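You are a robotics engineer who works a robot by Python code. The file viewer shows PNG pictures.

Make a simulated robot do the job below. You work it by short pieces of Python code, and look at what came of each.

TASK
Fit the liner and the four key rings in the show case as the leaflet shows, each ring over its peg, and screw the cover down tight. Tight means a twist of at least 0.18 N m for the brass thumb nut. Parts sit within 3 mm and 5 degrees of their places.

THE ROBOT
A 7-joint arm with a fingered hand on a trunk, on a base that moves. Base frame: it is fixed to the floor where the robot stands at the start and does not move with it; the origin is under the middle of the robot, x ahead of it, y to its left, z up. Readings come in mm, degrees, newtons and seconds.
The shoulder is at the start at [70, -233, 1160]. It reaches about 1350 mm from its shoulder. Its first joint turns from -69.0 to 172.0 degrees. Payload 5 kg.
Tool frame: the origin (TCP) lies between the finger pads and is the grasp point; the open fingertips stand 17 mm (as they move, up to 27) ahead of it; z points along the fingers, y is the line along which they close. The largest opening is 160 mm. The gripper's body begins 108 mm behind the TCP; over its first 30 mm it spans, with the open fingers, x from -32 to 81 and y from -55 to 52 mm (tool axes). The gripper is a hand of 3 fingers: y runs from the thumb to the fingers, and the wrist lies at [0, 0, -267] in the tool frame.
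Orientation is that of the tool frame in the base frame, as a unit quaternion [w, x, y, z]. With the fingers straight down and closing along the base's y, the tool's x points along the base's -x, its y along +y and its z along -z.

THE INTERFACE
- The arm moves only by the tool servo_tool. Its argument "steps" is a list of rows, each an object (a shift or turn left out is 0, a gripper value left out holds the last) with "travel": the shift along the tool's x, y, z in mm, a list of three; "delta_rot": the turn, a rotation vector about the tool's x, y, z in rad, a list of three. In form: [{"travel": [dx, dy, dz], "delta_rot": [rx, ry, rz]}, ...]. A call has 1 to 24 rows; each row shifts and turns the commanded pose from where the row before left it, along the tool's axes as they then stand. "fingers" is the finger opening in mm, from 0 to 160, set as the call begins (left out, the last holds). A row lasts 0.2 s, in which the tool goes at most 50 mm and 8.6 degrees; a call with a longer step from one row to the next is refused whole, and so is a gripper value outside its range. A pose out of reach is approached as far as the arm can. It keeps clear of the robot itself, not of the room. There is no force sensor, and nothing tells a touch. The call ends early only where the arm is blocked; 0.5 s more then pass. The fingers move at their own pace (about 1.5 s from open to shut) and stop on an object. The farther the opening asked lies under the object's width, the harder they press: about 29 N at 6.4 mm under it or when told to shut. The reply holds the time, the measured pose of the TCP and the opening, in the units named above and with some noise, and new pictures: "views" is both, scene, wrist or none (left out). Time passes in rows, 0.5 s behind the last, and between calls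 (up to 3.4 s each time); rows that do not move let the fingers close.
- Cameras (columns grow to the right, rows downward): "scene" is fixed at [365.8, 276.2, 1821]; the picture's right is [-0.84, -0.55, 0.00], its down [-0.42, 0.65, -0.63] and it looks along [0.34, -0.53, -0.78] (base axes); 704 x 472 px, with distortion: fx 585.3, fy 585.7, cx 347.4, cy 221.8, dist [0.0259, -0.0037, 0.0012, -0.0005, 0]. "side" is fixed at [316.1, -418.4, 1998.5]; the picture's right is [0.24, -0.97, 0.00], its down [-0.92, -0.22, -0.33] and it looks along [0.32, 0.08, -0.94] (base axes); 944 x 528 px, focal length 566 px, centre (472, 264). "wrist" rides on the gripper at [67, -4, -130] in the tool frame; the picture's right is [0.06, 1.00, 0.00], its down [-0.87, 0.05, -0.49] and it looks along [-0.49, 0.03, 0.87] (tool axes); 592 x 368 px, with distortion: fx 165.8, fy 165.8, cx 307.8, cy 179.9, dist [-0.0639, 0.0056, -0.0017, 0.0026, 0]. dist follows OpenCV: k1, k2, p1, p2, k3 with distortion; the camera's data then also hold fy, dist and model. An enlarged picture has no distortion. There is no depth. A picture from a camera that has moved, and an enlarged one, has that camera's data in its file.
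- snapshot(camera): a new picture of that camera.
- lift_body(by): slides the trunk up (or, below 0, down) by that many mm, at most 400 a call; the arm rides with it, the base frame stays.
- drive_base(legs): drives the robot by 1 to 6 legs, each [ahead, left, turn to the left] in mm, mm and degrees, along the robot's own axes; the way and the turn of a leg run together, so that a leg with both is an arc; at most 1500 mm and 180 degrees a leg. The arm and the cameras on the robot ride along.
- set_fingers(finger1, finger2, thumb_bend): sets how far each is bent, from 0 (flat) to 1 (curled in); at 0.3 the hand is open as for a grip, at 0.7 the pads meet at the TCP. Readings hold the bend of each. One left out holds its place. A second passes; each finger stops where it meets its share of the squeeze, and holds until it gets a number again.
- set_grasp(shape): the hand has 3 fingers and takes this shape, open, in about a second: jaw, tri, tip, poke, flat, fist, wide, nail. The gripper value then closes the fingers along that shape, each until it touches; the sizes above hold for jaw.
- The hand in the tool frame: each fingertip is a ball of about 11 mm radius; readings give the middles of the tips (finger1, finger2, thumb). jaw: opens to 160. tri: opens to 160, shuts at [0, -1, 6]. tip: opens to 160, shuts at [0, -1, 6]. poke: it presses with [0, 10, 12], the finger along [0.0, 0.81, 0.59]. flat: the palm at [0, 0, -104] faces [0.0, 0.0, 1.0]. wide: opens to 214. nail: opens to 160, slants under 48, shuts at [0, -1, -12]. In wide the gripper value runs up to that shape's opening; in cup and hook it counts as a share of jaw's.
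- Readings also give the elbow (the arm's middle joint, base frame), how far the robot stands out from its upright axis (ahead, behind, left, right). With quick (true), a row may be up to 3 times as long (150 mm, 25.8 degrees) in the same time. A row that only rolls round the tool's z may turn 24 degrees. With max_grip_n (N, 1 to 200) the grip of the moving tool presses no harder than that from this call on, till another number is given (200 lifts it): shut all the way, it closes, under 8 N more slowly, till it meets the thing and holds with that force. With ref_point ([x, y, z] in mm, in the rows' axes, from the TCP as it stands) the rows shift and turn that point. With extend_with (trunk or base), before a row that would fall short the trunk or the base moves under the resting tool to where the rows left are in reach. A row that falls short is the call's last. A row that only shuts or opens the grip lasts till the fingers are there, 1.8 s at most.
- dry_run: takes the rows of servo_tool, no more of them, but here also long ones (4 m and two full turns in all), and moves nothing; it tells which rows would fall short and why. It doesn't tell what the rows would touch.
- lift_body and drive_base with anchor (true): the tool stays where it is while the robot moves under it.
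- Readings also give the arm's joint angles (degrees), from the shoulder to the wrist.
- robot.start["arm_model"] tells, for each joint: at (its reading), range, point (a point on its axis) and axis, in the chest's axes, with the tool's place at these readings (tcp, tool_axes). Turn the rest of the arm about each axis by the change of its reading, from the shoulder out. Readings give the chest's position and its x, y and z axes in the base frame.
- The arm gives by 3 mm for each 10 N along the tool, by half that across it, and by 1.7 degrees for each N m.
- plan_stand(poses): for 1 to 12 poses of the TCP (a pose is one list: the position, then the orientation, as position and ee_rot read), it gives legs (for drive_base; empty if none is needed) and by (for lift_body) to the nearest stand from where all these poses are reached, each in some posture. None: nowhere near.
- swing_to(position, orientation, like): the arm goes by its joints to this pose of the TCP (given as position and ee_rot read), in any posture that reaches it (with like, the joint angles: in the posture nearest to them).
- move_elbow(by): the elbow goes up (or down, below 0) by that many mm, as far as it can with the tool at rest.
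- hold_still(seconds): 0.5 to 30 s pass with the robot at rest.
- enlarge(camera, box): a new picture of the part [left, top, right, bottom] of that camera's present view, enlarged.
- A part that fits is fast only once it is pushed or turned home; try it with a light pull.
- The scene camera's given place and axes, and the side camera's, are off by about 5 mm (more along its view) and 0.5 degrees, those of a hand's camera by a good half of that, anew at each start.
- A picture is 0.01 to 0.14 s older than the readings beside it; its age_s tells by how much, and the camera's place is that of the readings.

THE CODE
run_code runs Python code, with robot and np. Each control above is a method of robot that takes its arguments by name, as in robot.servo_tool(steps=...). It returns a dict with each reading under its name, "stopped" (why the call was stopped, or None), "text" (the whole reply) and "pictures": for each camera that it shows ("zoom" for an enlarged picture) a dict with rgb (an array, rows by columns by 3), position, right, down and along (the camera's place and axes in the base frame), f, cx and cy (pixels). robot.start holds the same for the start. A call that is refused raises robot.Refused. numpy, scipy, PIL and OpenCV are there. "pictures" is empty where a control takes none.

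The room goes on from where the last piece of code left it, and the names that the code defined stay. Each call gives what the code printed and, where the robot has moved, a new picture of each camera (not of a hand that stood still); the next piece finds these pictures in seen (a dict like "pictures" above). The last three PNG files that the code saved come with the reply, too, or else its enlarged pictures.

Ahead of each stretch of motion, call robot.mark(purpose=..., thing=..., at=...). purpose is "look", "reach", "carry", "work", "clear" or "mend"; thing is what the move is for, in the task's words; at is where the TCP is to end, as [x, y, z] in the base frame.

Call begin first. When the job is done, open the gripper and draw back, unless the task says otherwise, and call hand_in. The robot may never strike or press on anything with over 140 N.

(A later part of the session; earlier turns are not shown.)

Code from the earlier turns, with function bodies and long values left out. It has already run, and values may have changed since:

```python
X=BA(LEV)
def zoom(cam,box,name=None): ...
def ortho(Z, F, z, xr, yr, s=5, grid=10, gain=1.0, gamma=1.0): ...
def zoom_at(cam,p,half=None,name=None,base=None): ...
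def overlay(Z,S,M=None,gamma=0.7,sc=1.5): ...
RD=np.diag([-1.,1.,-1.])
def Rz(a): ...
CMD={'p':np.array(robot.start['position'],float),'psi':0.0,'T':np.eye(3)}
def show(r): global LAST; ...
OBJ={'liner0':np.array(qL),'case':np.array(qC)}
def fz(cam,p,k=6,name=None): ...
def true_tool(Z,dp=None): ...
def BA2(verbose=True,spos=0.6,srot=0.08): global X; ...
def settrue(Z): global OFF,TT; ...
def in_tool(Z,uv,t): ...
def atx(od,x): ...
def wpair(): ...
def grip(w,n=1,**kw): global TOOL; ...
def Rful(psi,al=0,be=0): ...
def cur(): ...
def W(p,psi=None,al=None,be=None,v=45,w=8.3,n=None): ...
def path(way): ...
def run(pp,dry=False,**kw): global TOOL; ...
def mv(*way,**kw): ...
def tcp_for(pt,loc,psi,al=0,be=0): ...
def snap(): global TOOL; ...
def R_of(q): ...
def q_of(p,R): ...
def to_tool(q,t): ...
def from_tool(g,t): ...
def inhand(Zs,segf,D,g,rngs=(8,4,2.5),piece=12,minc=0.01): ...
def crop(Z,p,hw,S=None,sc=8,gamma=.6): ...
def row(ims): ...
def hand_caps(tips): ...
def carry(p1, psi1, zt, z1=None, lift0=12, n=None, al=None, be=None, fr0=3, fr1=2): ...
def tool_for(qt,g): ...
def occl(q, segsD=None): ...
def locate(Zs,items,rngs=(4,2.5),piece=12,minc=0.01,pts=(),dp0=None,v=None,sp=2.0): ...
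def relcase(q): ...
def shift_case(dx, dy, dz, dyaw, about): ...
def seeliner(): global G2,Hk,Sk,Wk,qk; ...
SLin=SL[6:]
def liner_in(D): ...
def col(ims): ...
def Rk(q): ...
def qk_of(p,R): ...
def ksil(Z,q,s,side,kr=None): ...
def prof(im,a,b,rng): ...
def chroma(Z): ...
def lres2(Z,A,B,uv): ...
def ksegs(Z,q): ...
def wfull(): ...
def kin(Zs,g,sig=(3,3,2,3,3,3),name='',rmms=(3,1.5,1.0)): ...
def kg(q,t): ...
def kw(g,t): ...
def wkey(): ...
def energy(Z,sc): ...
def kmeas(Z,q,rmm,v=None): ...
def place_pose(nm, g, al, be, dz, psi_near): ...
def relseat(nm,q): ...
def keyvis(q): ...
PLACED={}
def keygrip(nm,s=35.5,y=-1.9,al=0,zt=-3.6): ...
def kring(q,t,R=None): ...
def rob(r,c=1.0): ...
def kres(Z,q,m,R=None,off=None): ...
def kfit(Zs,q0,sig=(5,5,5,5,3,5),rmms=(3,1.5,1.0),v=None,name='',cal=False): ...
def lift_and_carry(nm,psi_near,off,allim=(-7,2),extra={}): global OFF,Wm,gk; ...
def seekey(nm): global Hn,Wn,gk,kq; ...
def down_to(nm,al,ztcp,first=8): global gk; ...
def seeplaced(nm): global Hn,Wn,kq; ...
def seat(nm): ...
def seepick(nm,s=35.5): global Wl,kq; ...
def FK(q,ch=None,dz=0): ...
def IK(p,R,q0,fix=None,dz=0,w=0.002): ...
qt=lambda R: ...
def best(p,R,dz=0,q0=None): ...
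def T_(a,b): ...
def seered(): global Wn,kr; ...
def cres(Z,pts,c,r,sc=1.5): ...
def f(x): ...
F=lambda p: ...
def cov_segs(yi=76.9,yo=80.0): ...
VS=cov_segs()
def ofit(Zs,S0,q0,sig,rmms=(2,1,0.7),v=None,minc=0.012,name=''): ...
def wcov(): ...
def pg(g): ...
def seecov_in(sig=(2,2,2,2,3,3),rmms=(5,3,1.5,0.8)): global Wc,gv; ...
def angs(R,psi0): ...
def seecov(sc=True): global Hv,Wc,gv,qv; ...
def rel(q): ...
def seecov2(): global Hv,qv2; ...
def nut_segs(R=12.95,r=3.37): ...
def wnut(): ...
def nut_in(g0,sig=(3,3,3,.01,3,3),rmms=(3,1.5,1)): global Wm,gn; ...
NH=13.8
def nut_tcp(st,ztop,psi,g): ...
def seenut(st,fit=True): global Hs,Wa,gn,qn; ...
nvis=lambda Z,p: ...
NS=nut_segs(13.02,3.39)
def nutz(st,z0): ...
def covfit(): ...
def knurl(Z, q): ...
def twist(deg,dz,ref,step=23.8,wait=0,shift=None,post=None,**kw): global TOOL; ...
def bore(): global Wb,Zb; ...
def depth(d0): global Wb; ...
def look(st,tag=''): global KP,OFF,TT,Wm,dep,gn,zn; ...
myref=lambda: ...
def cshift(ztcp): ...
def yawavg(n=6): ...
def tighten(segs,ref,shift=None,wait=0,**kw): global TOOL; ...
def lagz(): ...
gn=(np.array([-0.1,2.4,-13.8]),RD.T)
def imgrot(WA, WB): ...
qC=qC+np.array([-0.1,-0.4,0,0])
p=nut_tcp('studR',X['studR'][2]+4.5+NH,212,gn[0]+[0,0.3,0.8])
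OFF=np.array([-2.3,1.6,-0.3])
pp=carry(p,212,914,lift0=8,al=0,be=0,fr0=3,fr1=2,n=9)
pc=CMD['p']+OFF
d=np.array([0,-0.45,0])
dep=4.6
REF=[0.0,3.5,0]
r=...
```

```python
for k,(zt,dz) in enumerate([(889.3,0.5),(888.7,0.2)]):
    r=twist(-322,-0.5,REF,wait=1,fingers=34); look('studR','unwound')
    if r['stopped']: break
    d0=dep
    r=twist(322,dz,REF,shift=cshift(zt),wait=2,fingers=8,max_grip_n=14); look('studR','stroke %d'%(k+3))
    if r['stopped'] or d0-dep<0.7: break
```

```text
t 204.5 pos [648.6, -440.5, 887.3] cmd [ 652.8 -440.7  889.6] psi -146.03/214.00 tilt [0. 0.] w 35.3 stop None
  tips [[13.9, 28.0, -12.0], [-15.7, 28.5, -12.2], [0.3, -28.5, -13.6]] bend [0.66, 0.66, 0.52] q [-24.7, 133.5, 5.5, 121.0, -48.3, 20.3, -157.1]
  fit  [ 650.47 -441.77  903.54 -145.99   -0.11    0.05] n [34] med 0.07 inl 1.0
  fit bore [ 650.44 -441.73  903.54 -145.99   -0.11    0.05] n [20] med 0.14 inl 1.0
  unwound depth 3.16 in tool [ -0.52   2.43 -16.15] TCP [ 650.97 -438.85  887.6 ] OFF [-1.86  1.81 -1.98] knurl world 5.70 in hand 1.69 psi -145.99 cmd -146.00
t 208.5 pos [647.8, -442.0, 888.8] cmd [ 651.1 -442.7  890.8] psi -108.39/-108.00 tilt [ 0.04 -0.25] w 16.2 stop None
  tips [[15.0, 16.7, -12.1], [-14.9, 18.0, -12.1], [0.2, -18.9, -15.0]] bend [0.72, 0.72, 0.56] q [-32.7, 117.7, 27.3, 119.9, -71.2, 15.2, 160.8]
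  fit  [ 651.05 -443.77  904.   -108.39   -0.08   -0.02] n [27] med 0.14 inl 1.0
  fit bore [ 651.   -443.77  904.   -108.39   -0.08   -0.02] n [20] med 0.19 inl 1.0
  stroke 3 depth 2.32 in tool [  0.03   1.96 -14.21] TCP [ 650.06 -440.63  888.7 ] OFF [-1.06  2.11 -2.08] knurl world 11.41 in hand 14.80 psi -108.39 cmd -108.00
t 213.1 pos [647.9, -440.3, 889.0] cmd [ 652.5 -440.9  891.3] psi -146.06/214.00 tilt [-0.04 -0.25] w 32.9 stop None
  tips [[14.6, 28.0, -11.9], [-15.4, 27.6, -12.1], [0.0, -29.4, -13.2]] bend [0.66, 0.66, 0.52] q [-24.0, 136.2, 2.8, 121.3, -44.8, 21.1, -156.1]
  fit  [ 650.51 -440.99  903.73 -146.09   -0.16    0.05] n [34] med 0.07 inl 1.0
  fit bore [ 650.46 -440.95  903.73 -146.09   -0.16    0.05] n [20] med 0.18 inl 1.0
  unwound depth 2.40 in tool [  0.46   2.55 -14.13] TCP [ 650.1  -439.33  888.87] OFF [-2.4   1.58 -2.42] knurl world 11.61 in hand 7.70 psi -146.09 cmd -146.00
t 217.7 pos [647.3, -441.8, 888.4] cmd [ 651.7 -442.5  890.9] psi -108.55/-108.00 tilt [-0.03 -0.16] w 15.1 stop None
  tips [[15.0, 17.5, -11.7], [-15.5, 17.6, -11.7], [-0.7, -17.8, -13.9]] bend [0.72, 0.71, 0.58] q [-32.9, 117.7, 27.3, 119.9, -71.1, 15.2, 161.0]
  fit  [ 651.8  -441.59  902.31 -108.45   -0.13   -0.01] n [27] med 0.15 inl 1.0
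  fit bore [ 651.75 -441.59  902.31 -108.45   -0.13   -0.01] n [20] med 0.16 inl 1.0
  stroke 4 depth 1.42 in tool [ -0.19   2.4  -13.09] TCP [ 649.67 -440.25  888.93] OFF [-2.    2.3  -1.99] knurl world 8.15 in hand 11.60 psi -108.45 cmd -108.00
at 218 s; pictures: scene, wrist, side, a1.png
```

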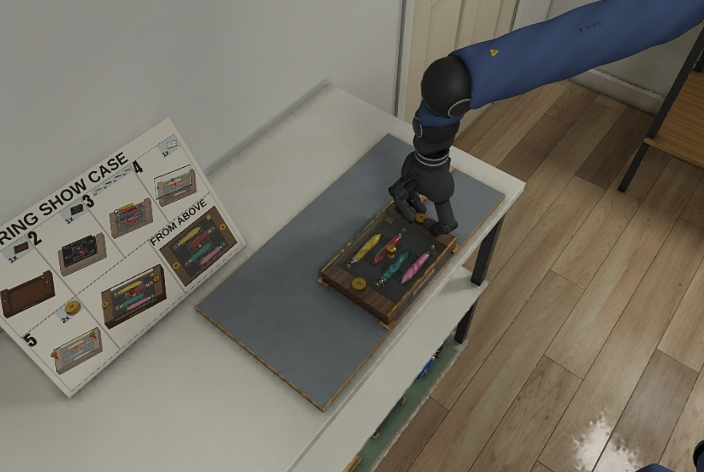

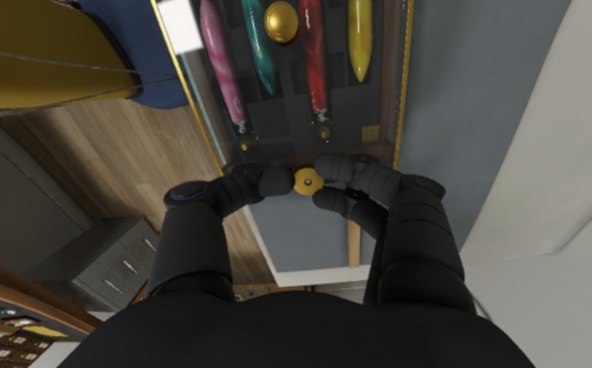

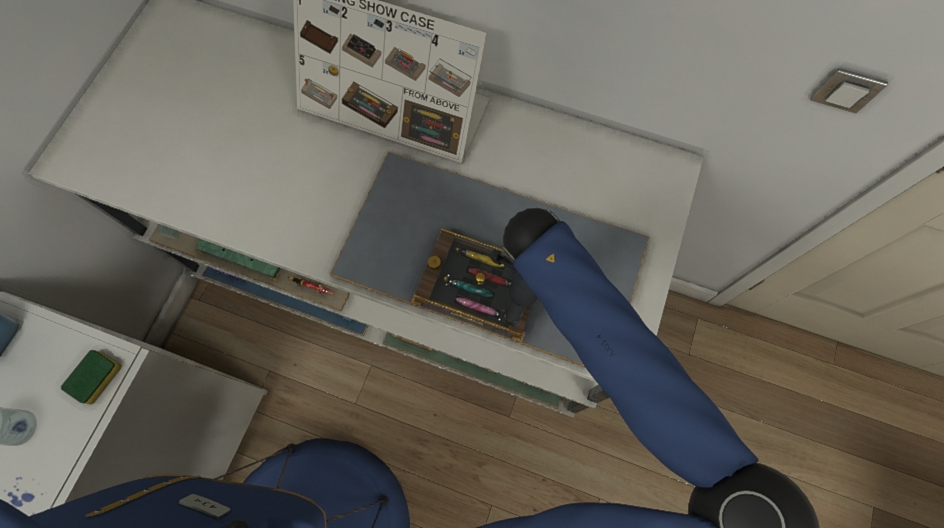

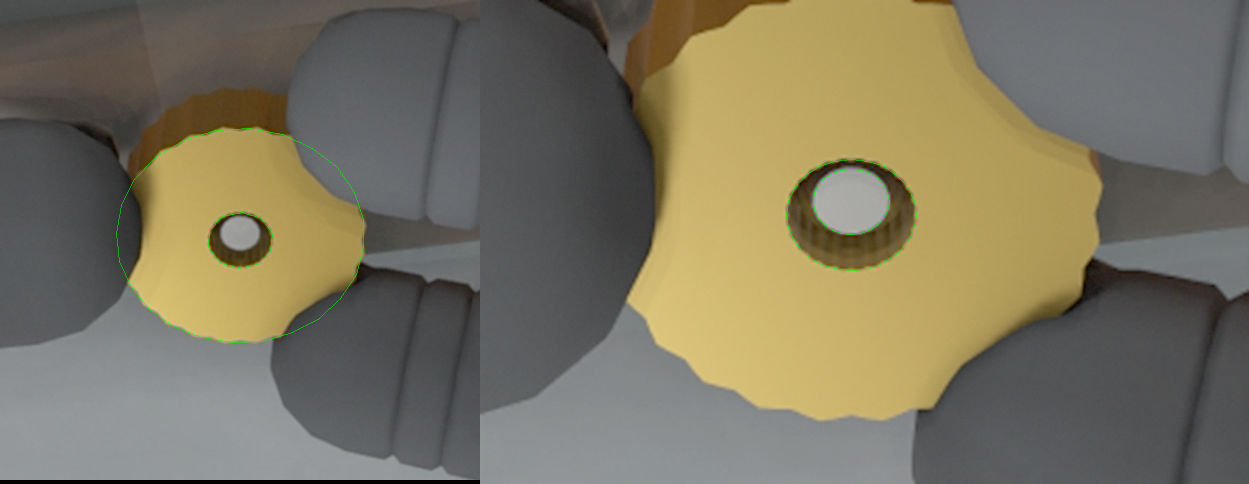

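```python
r=twist(-322,0.3,REF,wait=1,fingers=34); look('studR','unwound')
r=twist(205,0.2,REF,shift=cshift(888.1),wait=2,fingers=8,max_grip_n=14); look('studR','stroke 5a'); lagz()
```

```text
t 222.2 pos [648.4, -439.0, 888.2] cmd [ 653.  -440.7  890.6] psi -146.03/214.00 tilt [ 0.1  -0.33] w 33.4 stop None
  tips [[15.0, 26.2, -12.7], [-14.2, 28.5, -12.5], [0.2, -29.3, -12.5]] bend [0.67, 0.66, 0.51] q [-24.2, 136.3, 2.8, 121.3, -44.6, 21.0, -156.2]
  fit  [ 650.81 -441.66  902.47 -145.96   -0.24    0.09] n [34] med 0.07 inl 0.97
  fit bore [ 650.76 -441.63  902.47 -145.96   -0.24    0.09] n [20] med 0.21 inl 1.0
  unwound depth 1.42 in tool [  0.05   2.35 -12.96] TCP [ 650.54 -439.28  889.05] OFF [-2.5   1.45 -1.57] knurl world 8.98 in hand 4.94 psi -145.96 cmd -146.00
t 225.1 pos [650.7, -445.8, 888.6] cmd [ 655.6 -447.   889.5] psi 8.72/9.00 tilt [-0.11 -0.12] w 15.5 stop None
  tips [[15.5, 18.1, -12.4], [-14.4, 17.8, -12.5], [-0.2, -18.7, -14.2]] bend [0.72, 0.72, 0.57] q [-28.4, 122.9, 17.9, 119.6, -63.3, 17.5, 44.3]
  fit  [ 654.37 -443.37  901.92    8.79    0.01    0.09] n [27] med 0.1 inl 0.96
  fit bore [ 654.38 -443.42  901.92    8.79    0.01    0.09] n [20] med 0.16 inl 1.0
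  stroke 5a depth 0.86 in tool [ -0.17   2.37 -13.43] TCP [ 652.09 -443.49  888.03] OFF [-3.55  3.47 -1.43] knurl world 6.85 in hand 13.06 psi 8.79 cmd 9.00
  lag about z: camera -0.21  joints -0.27 j7 44.3
at 225 s; pictures: scene, wrist, side, a1.png
```

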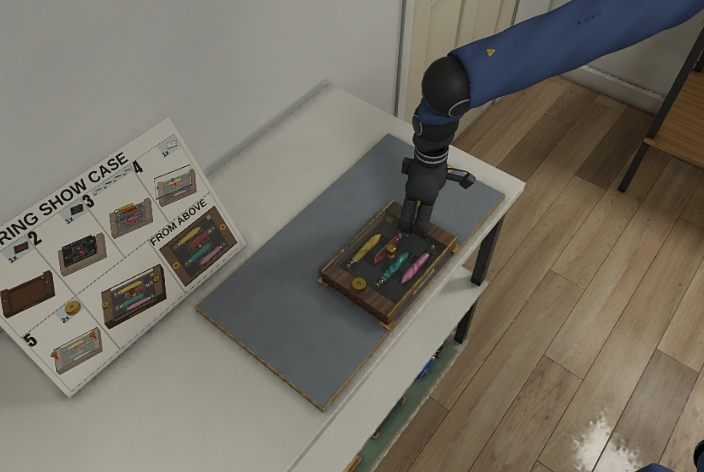

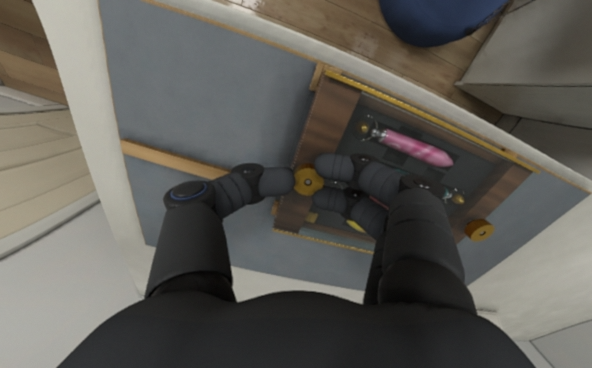

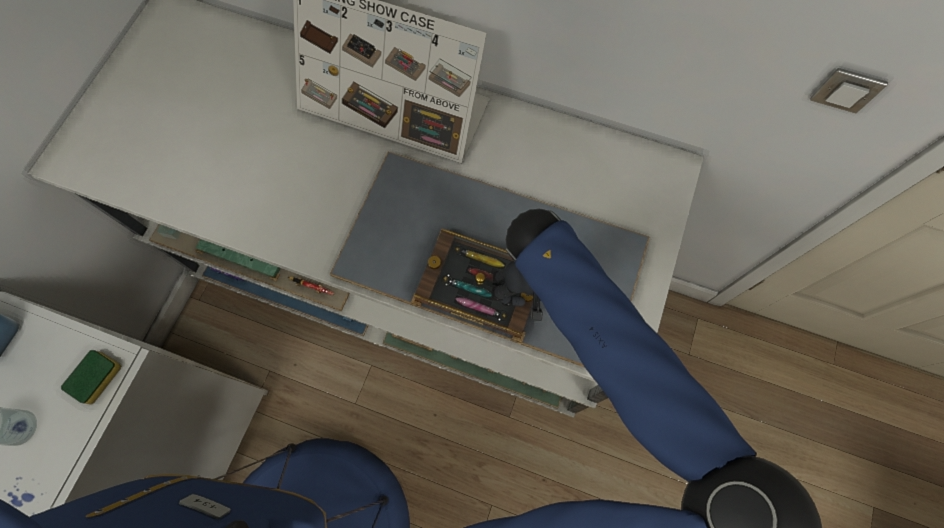

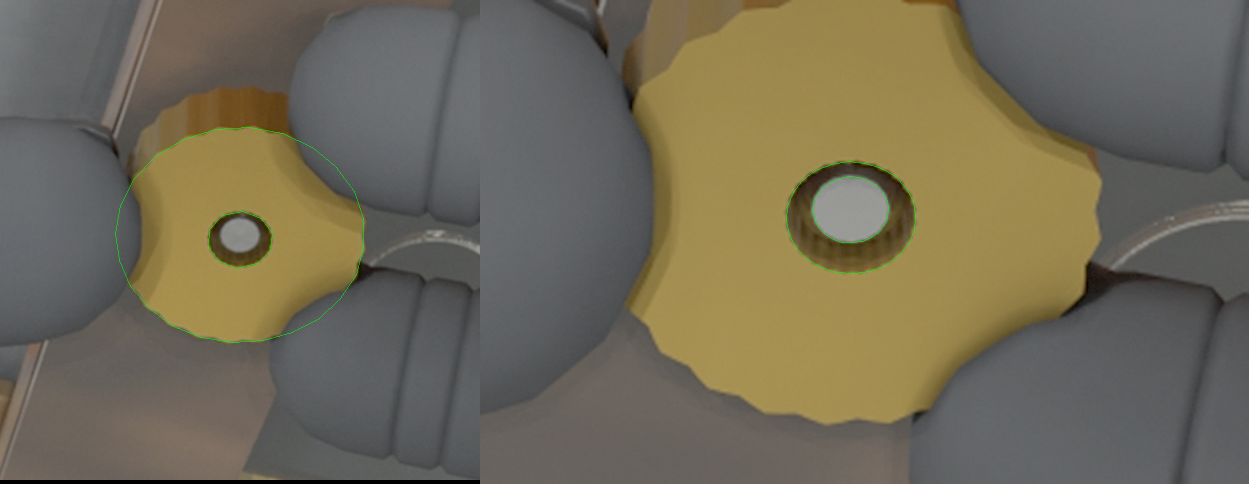

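```python
r=tighten([14,14,14],REF,wait=1,fingers=0,max_grip_n=200); look('studR','5b'); lagz()
```

```text
t 226.4 pos [647.8, -446.7, 887.2] cmd [ 653.2 -446.4  889.5] psi -32.99/-33.00 tilt [0.14 0.08] w 14.4 stop None
  tips [[14.9, 16.8, -12.8], [-15.6, 17.2, -11.6], [-0.2, -18.1, -14.5]] bend [0.72, 0.72, 0.57] q [-29.3, 120.7, 20.8, 119.8, -66.1, 16.6, 85.7]
  fit  [ 651.52 -444.58  900.44  -33.05    0.15   -0.27] n [23] med 0.11 inl 1.0
  fit bore [ 651.5  -444.63  900.44  -33.05    0.15   -0.27] n [20] med 0.18 inl 1.0
  5b depth 0.80 in tool [ -0.19   2.3  -13.67] TCP [ 650.53 -442.94  887.72] OFF [-2.66  3.5  -1.74] knurl world 11.91 in hand 14.96 psi -33.05 cmd -33.00
  lag about z: camera -0.05  joints -0.05 j7 85.7
at 226 s; pictures: scene, wrist, side, a1.png
```

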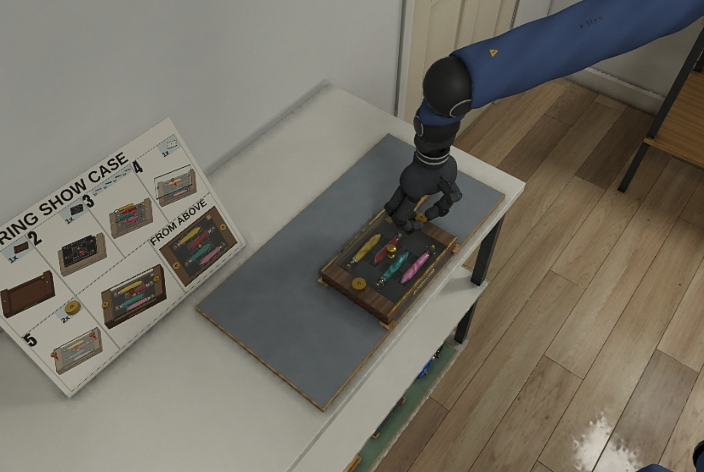

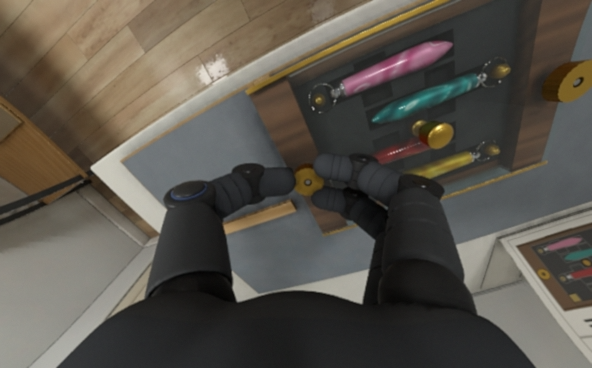

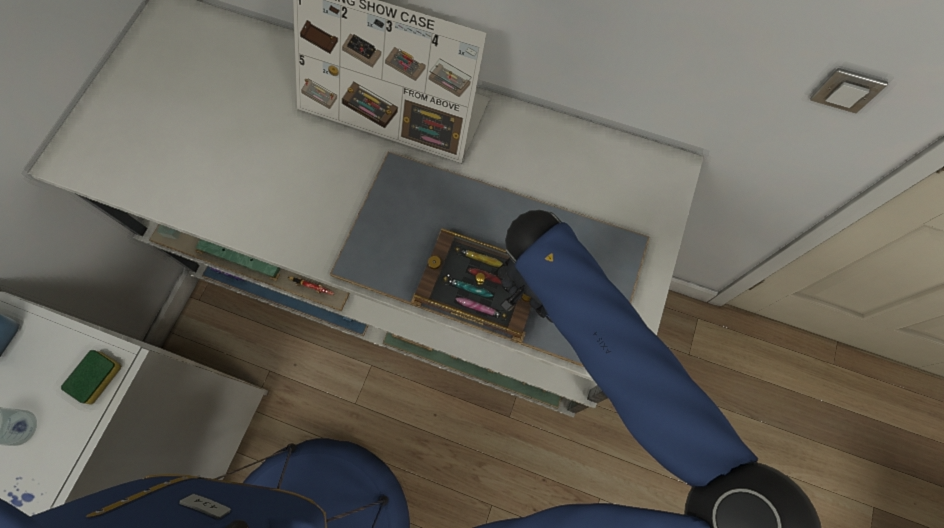

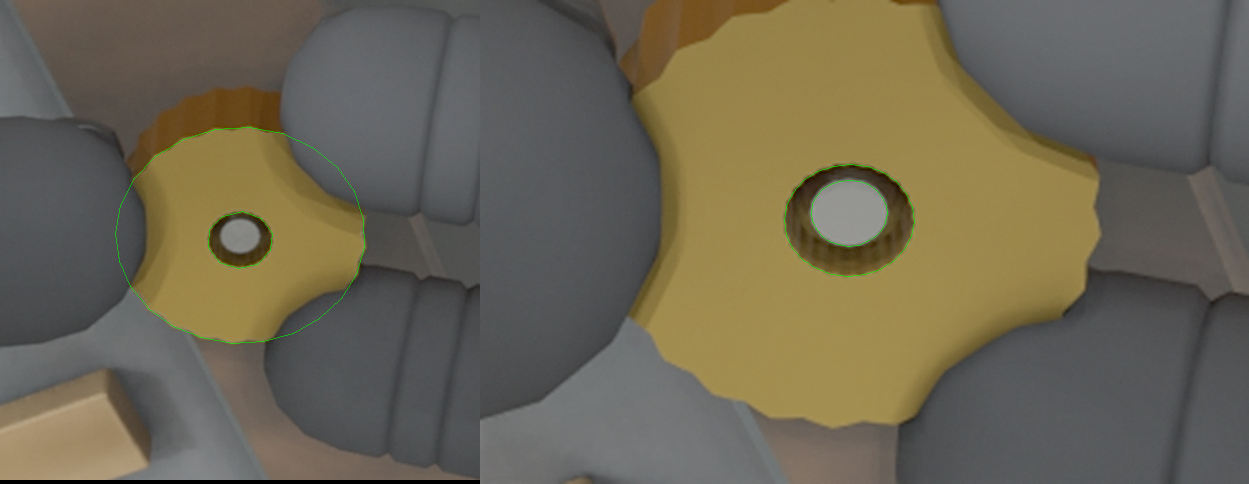

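```python
ph=KP[0]
for k in range(4):
    r=tighten([6,4,1.5,.8,.4,.3],REF); look('studR','5c%d'%k); lagz()
    turned=(ph-KP[0]+1.5)%15-1.5; ph=KP[0]; print('  nut turned %.1f of 13'%turned)
    if turned<1.5: break
qA=np.array(LAST['joint angles']); gA=gn[0].copy()
```

```text
t 227.8 pos [647.3, -446.4, 887.2] cmd [ 652.6 -445.9  889.5] psi -45.65/-46.00 tilt [ 0.32 -0.13] w 14.2 stop None
  tips [[14.9, 16.8, -12.8], [-15.6, 17.2, -11.6], [-0.2, -18.1, -14.5]] bend [0.72, 0.72, 0.58] q [-29.5, 120.2, 21.4, 120.0, -66.7, 16.0, 98.3]
  fit  [ 652.09 -443.05  901.57  -45.46    0.05   -0.49] n [23] med 0.12 inl 1.0
  fit bore [ 652.06 -443.1   901.57  -45.46    0.05   -0.49] n [20] med 0.14 inl 1.0
  5c0 depth 0.76 in tool [ -0.15   2.27 -13.54] TCP [ 650.29 -442.63  887.8 ] OFF [-2.29  3.3  -1.66] knurl world 1.00 in hand 1.46 psi -45.46 cmd -46.00
  lag about z: camera 0.54  joints 0.37 j7 98.3
  nut turned 10.9 of 13
t 229.1 pos [648.1, -445.3, 887.9] cmd [ 652.1 -445.3  889.5] psi -58.31/-59.00 tilt [ 0.26 -0.01] w 14.1 stop None
  tips [[14.6, 16.5, -12.8], [-15.6, 17.2, -11.6], [-0.2, -18.1, -14.5]] bend [0.72, 0.72, 0.58] q [-29.9, 119.9, 22.1, 120.0, -67.2, 16.1, 111.1]
  fit  [ 652.1  -445.49  901.26  -58.42    0.06   -0.24] n [24] med 0.08 inl 1.0
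  fit bore [ 652.06 -445.53  901.26  -58.42    0.06   -0.24] n [20] med 0.11 inl 1.0
  5c1 depth 0.72 in tool [ -0.21   2.28 -13.55] TCP [ 649.91 -442.18  887.76] OFF [-2.19  3.12 -1.7 ] knurl world 5.70 in hand 4.12 psi -58.42 cmd -59.00
  lag about z: camera 0.58  joints 0.59 j7 111.1
  nut turned 10.3 of 13
t 230.6 pos [647.1, -442.7, 887.4] cmd [ 651.8 -444.6  889.5] psi -71.77/-72.00 tilt [ 0.19 -0.13] w 14.0 stop None
  tips [[15.2, 14.4, -12.8], [-15.4, 18.2, -12.0], [-0.2, -18.1, -14.5]] bend [0.73, 0.71, 0.58] q [-30.9, 119.3, 23.6, 120.1, -68.2, 15.6, 124.6]
  fit  [ 651.57 -443.71  901.79  -71.69    0.17   -0.12] n [24] med 0.1 inl 1.0
  fit bore [ 651.52 -443.76  901.79  -71.69    0.17   -0.12] n [20] med 0.13 inl 1.0
  5c2 depth 0.76 in tool [ -1.67   2.18 -13.77] TCP [ 649.37 -440.27  887.58] OFF [-2.4   4.32 -1.89] knurl world 3.25 in hand 14.94 psi -71.69 cmd -72.00
  lag about z: camera 0.31  joints 0.23 j7 124.6
  nut turned 2.5 of 13
t 232.1 pos [646.5, -441.2, 888.2] cmd [ 651.6 -443.8  889.5] psi -84.81/-85.00 tilt [ 0.18 -0.32] w 13.2 stop None
  tips [[15.4, 12.8, -12.8], [-15.4, 18.2, -12.0], [-0.2, -18.1, -14.5]] bend [0.74, 0.71, 0.58] q [-31.3, 119.2, 24.2, 120.2, -68.6, 15.4, 137.9]
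  fit  [ 650.42 -442.95  902.78  -84.78   -0.08    0.35] n [24] med 0.09 inl 1.0
  fit bore [ 650.36 -442.98  902.78  -84.78   -0.08    0.35] n [20] med 0.14 inl 1.0
  5c3 depth 0.72 in tool [ -2.63   2.43 -13.83] TCP [ 649.25 -438.84  887.47] OFF [-2.36  4.97 -2.  ] knurl world 3.11 in hand 12.89 psi -84.78 cmd -85.00
  lag about z: camera 0.22  joints 0.13 j7 137.9
  nut turned 0.1 of 13
at 232 s; pictures: scene, wrist, side, a1.png
```

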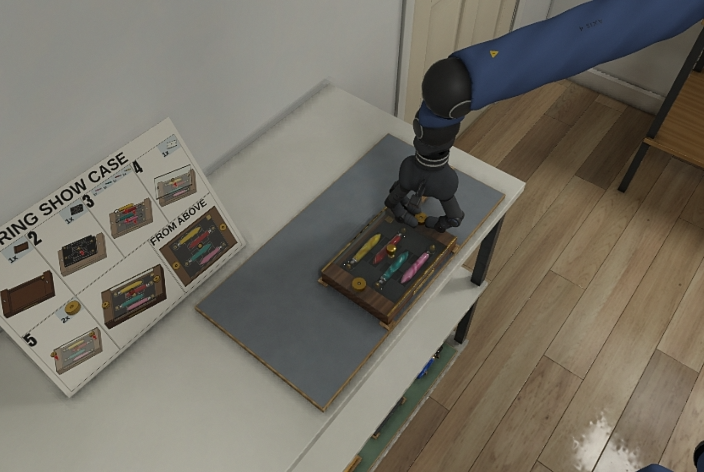

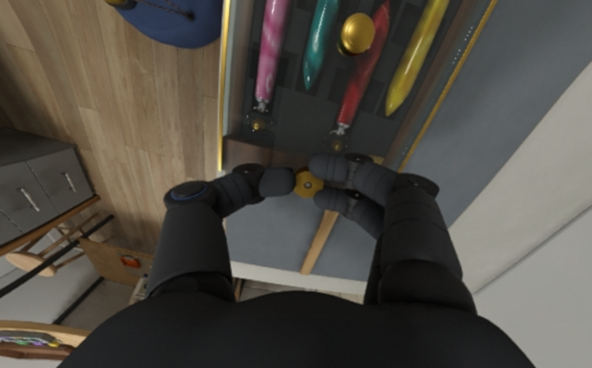

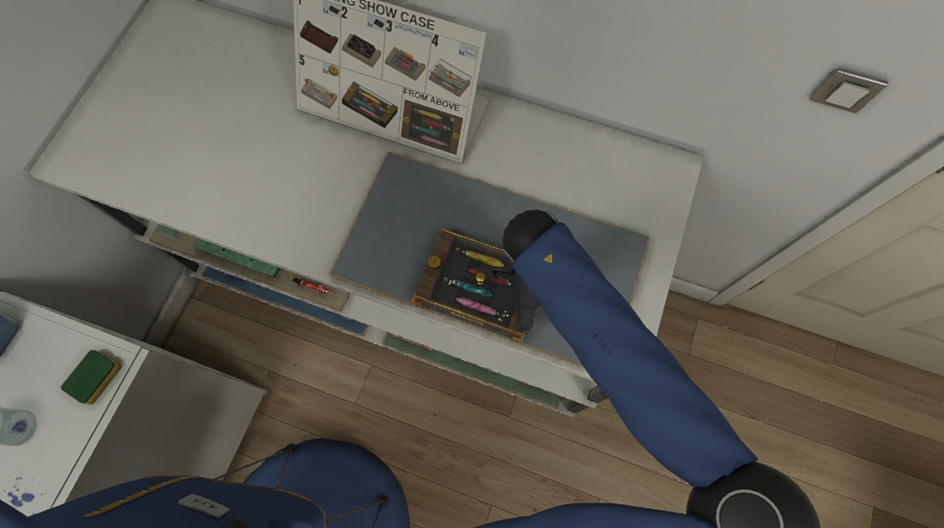

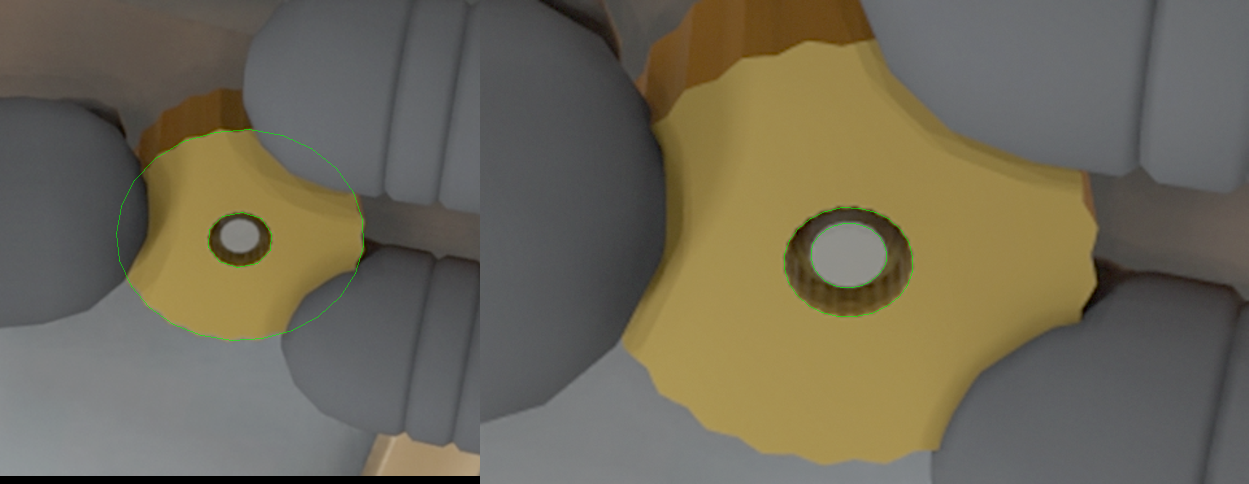

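```python
robot.mark(purpose='clear',thing='second thumb nut',at=[600.0,-640.0,1040.0])
grip(36)
gn=(np.array([-0.1,2.4,-13.8]),RD.T); dep=0.9
look('studR','released'); lagz(); print(np.array(LAST['joint angles'])-qA)
pc=CMD['p']+OFF
way=[W(pc+[0,0,12],n=1),W(pc+[0,-4,45],n=1),W(pc+[-10,-35,95],CMD['psi']+10,n=2),W([606,-620,1035],CMD['psi']+42,n=4),W([600,-640,1040],CMD['psi']+46,n=1)]
if 'every row' in mv(*way,dry=True)['text']: mv(*way,fingers=47)
```

```text
t 233.5 pos [647.7, -444.2, 888.0] cmd [ 651.6 -443.8  889.5] psi -85.38/-85.00 tilt [ 0.09 -0.24] w 36.7 stop None
  tips [[15.9, 29.5, -10.7], [-14.7, 28.6, -12.3], [0.0, -30.5, -13.2]] bend [0.65, 0.66, 0.51] q [-31.2, 119.1, 24.2, 120.0, -68.7, 15.5, 138.0]
  fit  [ 651.61 -442.7   901.65  -85.3     0.07    0.01] n [34] med 0.08 inl 1.0
  fit bore [ 651.56 -442.73  901.65  -85.3     0.07    0.01] n [20] med 0.15 inl 1.0
  released depth 0.90 in tool [ -0.18   2.47 -13.8 ] TCP [ 649.44 -441.22  887.7 ] OFF [-2.17  2.59 -1.77] knurl world 3.61 in hand 13.91 psi -85.30 cmd -85.00
  lag about z: camera -0.30  joints -0.25 j7 138.0
[ 0.1 -0.1  0.  -0.2 -0.1  0.1  0.1]
every row is in reach
fingertips at the last pose, as now bent (base frame): [[604.0, -610.0, 1051.0], [627.0, -629.0, 1052.0], [577.0, -666.0, 1053.0]]
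t 235.8 pos [598.3, -641.8, 1039.9] cmd [ 602.2 -642.6 1041.8] psi -38.90/-39.00 tilt [0.22 0.29] w 47.9 stop None
  tips [[15.1, 34.3, -11.4], [-15.2, 34.1, -10.6], [-0.3, -34.8, -12.2]] bend [0.62, 0.62, 0.46] q [2.0, 128.3, -11.1, 109.2, -67.6, 33.0, 66.3]
  cam-tool [ 598.8 -642.4 1041.2] off [-3.4  0.2 -0.6]
at 236 s; pictures: scene, wrist, side, a1.png
```

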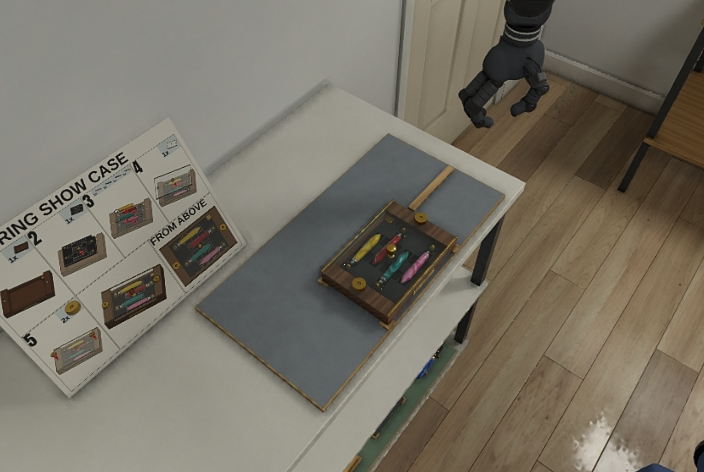

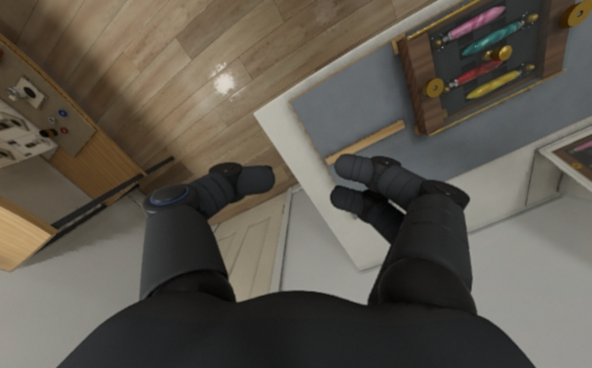

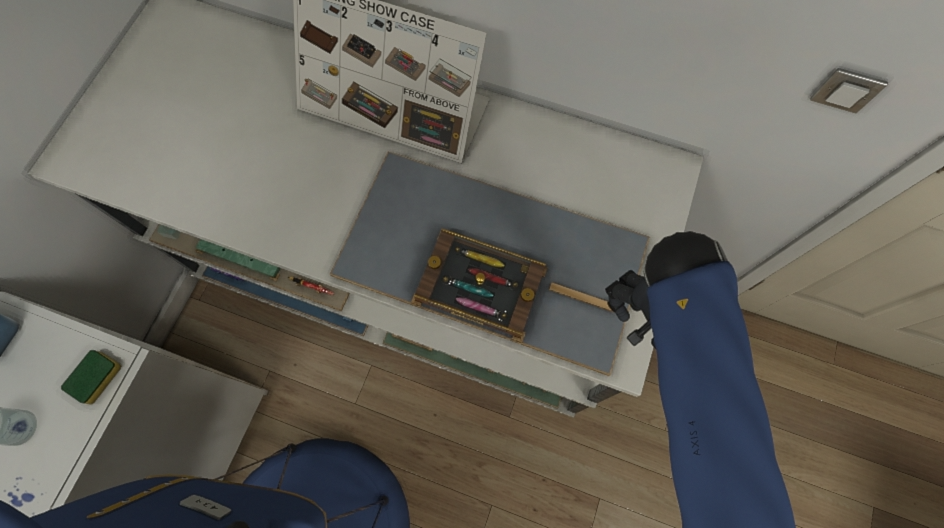

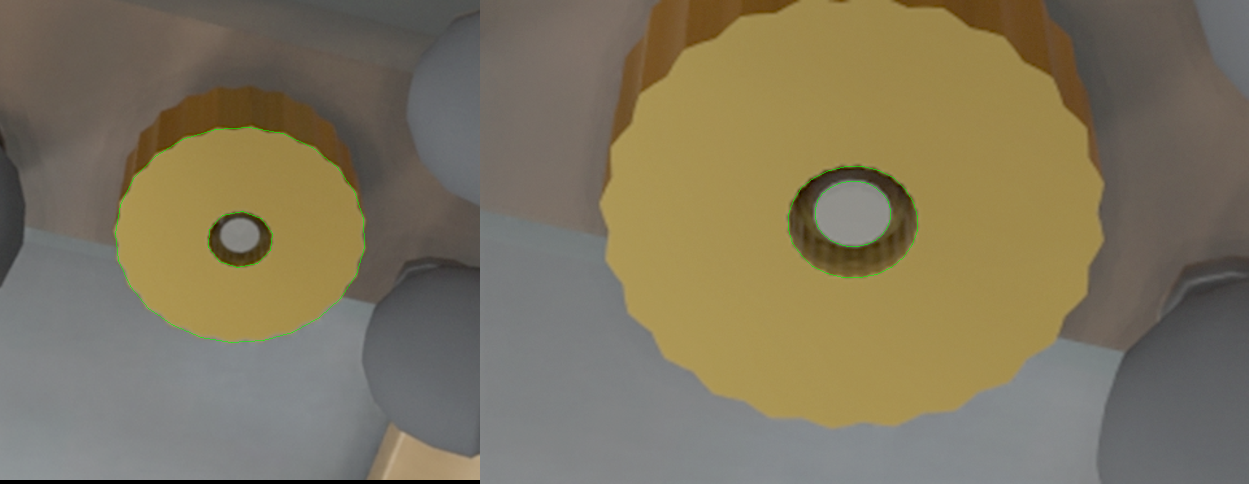

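```python
Hv=[fz('scene',qC[:3]+[0,55,0],6),fz('scene',qC[:3]+[0,-55,0],6),fz('side',qC[:3],6)]
tt=(CMD['p']+OFF,TOOL[1])
for Z in Hv: Z['tool']=tt
st={}
for k in('studL','studR'):
    Hs=[zoom_at(c,X[k],14,None,base=robot.start['pictures'][c]) for c in('scene','side')]
    st[k]=ofit(Hs,NS,np.r_[X[k][:2],901.4,0,0,0],(1.5,1.5,1,.01,1,1),rmms=(1.5,.8),v=nvis,name='nut on '+k)
mid=(st['studL'][:3]+st['studR'][:3])/2; d=st['studL'][:2]-st['studR'][:2]; yaw=np.degrees(np.arctan2(d[1],d[0]))-90
print('case now',mid[:2].round(2),round(yaw,2),'model',qC.round(2))
OBJ['liner']=np.r_[OBJ['liner'][:2]+mid[:2]-qC[:2],OBJ['liner'][2],OBJ['liner'][3]+yaw-qC[3],OBJ['liner'][4:]]; qC=np.r_[mid[:2],qC[2],yaw]
ql=ofit(Hv,SLin,np.r_[OBJ['liner'][:4],0,0],(1.5,1.5,1,1,.3,.3),rmms=(1.5,.8),v=keyvis(list(PLACED.values())),minc=0.006,name='liner'); print('  liner vs case',relcase(ql))
qcv=ofit(Hv,VS[48:],OBJ['cover'],(1,.05,.5,1,.3,.3),rmms=(1.2,0.7),name='cover'); print('  cover vs case',(Rz(-yaw)@(qcv[:3]-qC[:3])).round(2),round(qcv[3]-90-yaw,2))
S=[[] for Z in Hv]
for nm in('yellow','red','teal','pink'):
    q=kfit(Hv,PLACED[nm],sig=(2,2,.5,2,.7,5),rmms=(2,1.2,.8),name=nm); relseat(nm,q)
    for s,Z in zip(S,Hv): s+=list(ksegs(Z,q))
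F=lambda p:np.r_[qC[:2],0]+np.asarray(p)@Rz(yaw).T
ortho(Hv[2],F,873,(-95,95),(-130,130),s=4.5,grid=0,gamma=.7).save('a1.png')
Lf=zoom('side',[395,95,470,162]); overlay(Lf,[],sc=1.2,gamma=.7).save('a2.png')
overlay(fz('scene',qC[:3],3.5),[],sc=2,gamma=.7).save('a3.png')
```

```text
fit nut on studL [ 674.09 -238.25  901.53   -0.      0.24    0.42] n [34, 34] med 0.4 inl 1.0
  fit nut on studR [ 652.3  -441.37  901.39   -0.      0.26    0.29] n [34, 34] med 0.23 inl 1.0
case now [ 663.2  -339.81] -6.12 model [ 662.78 -339.5   883.18   -6.15]
  fit liner [ 662.82 -339.82  870.93  173.94    0.      0.06] n [6, 5, 7] med 0.25 inl 1.0
  liner vs case [ -0.38  -0.05 -12.25   0.06   0.     0.06]
  fit cover [ 663.28 -339.1   887.98   83.79    0.03   -0.01] n [23, 28, 34] med 0.34 inl 0.84
  cover vs case [0.   0.71 4.8 ] -0.09
  key yellow [ 722.06 -277.99  872.45  -96.81    0.86   -0.33] n [(39, 38), (46, 21), (44, 38)] med 0.27 
  vs seat: ring [0.22 0.78 0.53] s36 [0.22 0.33 1.07] s77 [ 0.21 -0.18  1.68] yaw -0.72 pitch 0.86 roll -0.3
  key red [ 673.22 -410.28  872.52   83.38   -0.99    0.45] n [(35, 3), (36, 36), (41, 37)] med 0.43 
  vs seat: ring [-0.96  1.35  0.61] s36 [-0.96  1.01 -0.01] s77 [-0.97  0.63 -0.72] yaw -0.53 pitch -0.99 roll 0.4
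  key teal [ 651.11 -269.56  872.32  -95.93   -0.61   -0.18] n [(25, 38), (19, 0), (38, 38)] med 0.45 
  vs seat: ring [-0.63  0.27  0.4 ] s36 [-0.63  0.37  0.02] s77 [-0.63  0.49 -0.42] yaw 0.16 pitch -0.61 roll -0.2
  key pink [ 604.32 -401.27  872.45   83.58   -0.31    1.02] n [(44, 22), (27, 38), (44, 38)] med 0.36 
  vs seat: ring [ 0.7  -0.13  0.54] s36 [ 0.69 -0.34  0.34] s77 [ 0.69 -0.57  0.12] yaw -0.32 pitch -0.31 roll 1.0
at 236 s; pictures: a1.png, a2.png, a3.png
```

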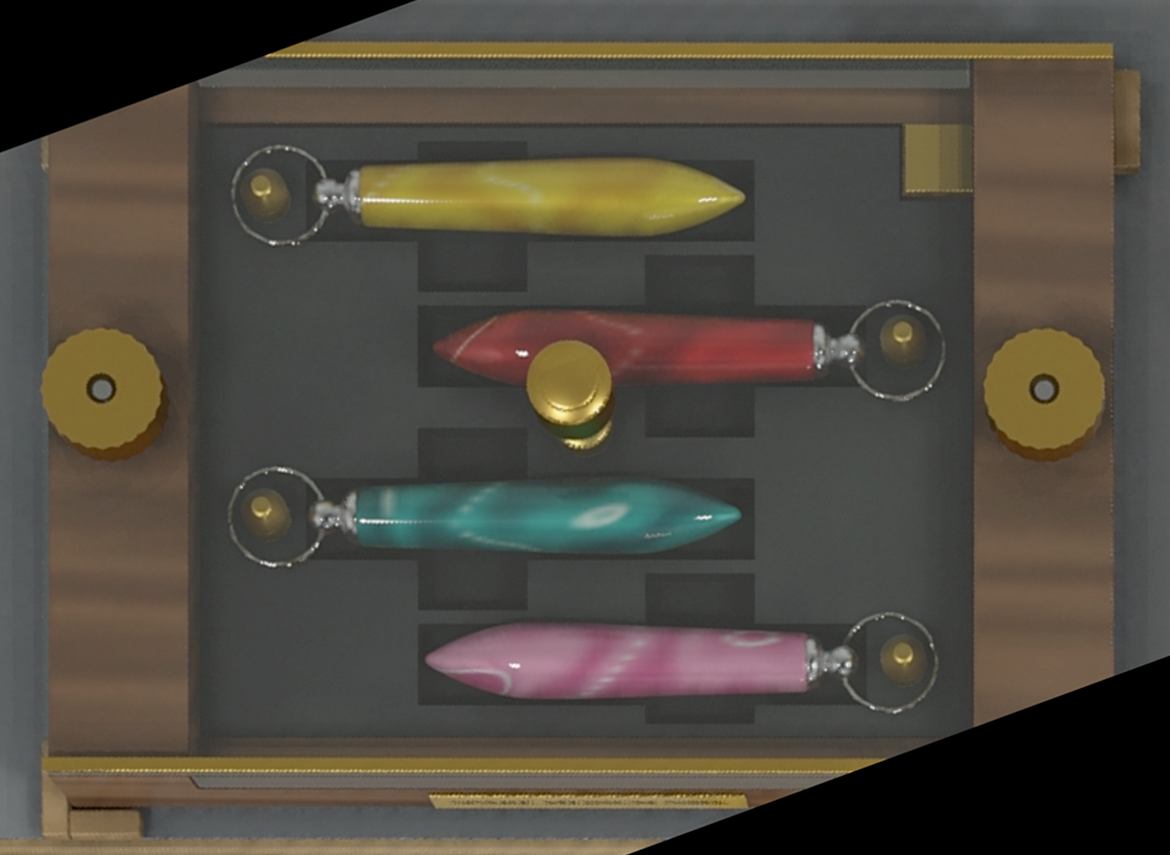

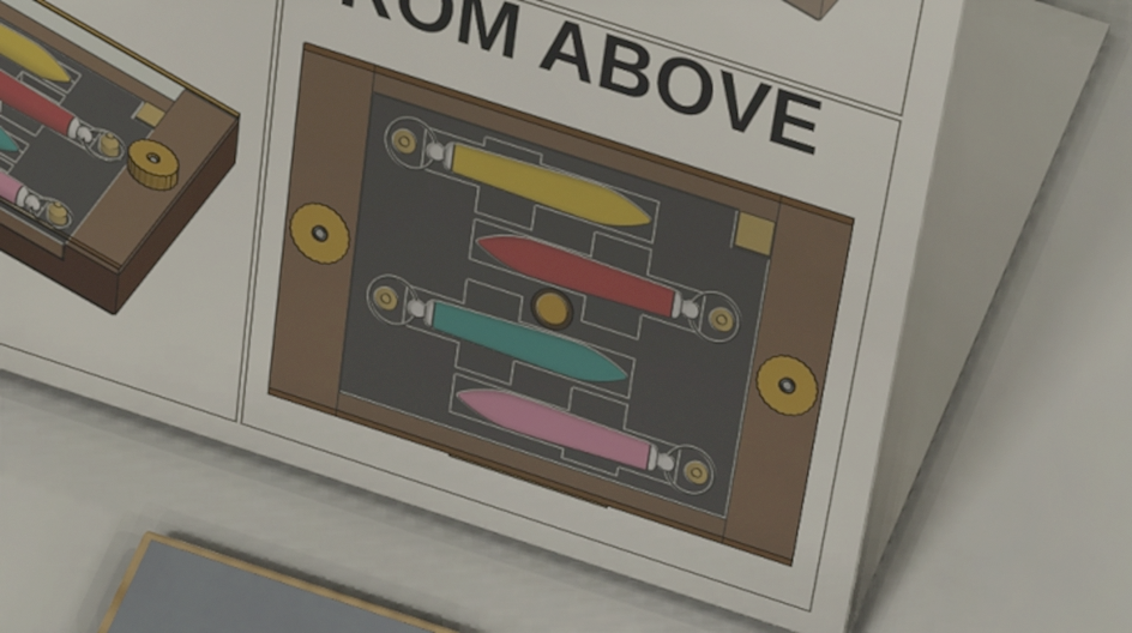

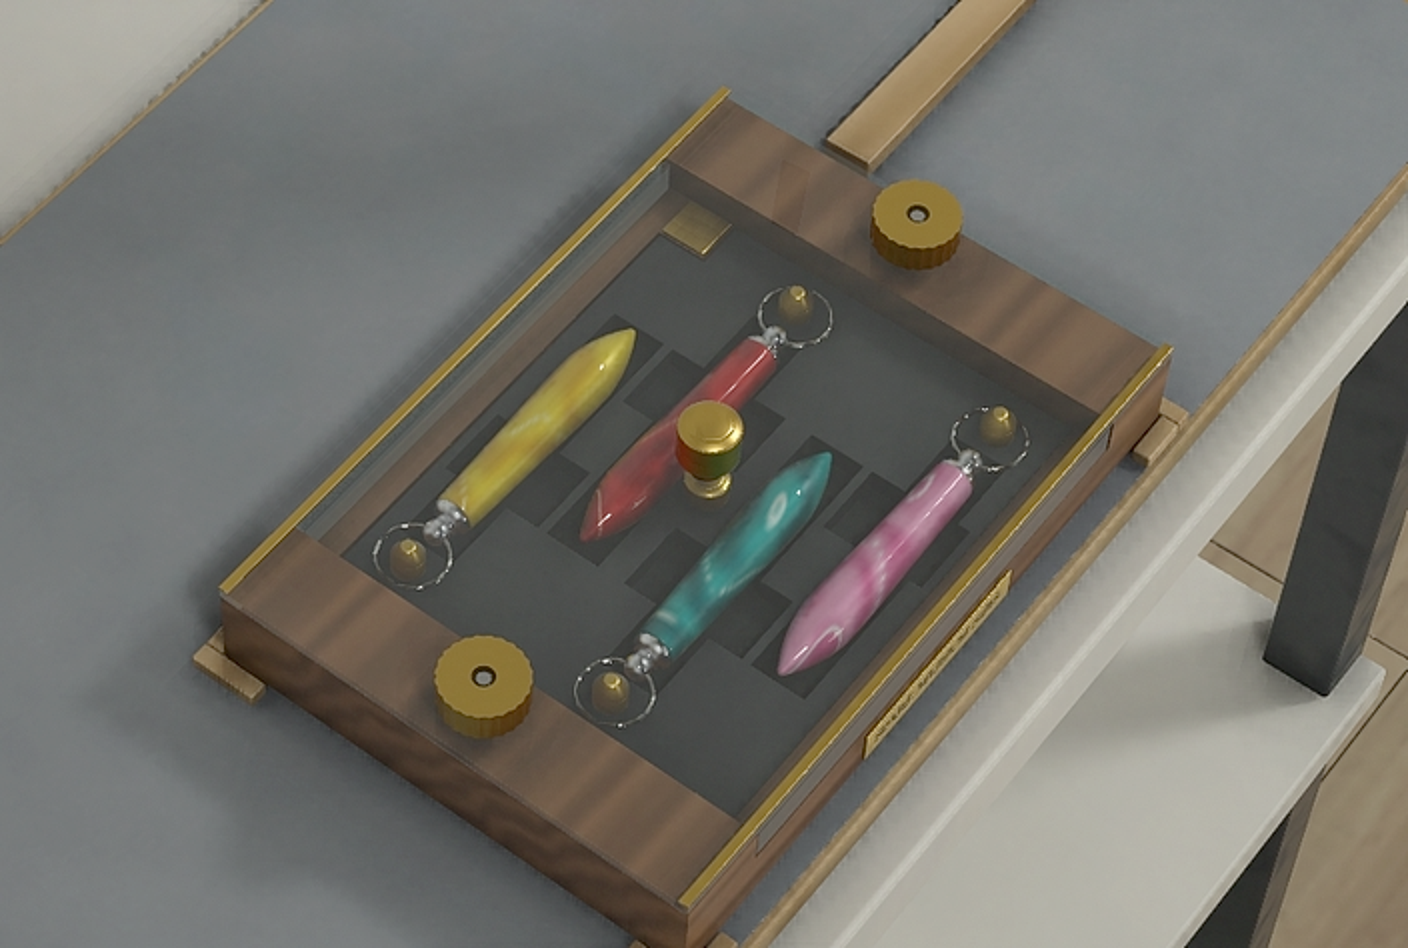

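Request:
hand_in()

```text
Handed in.
```

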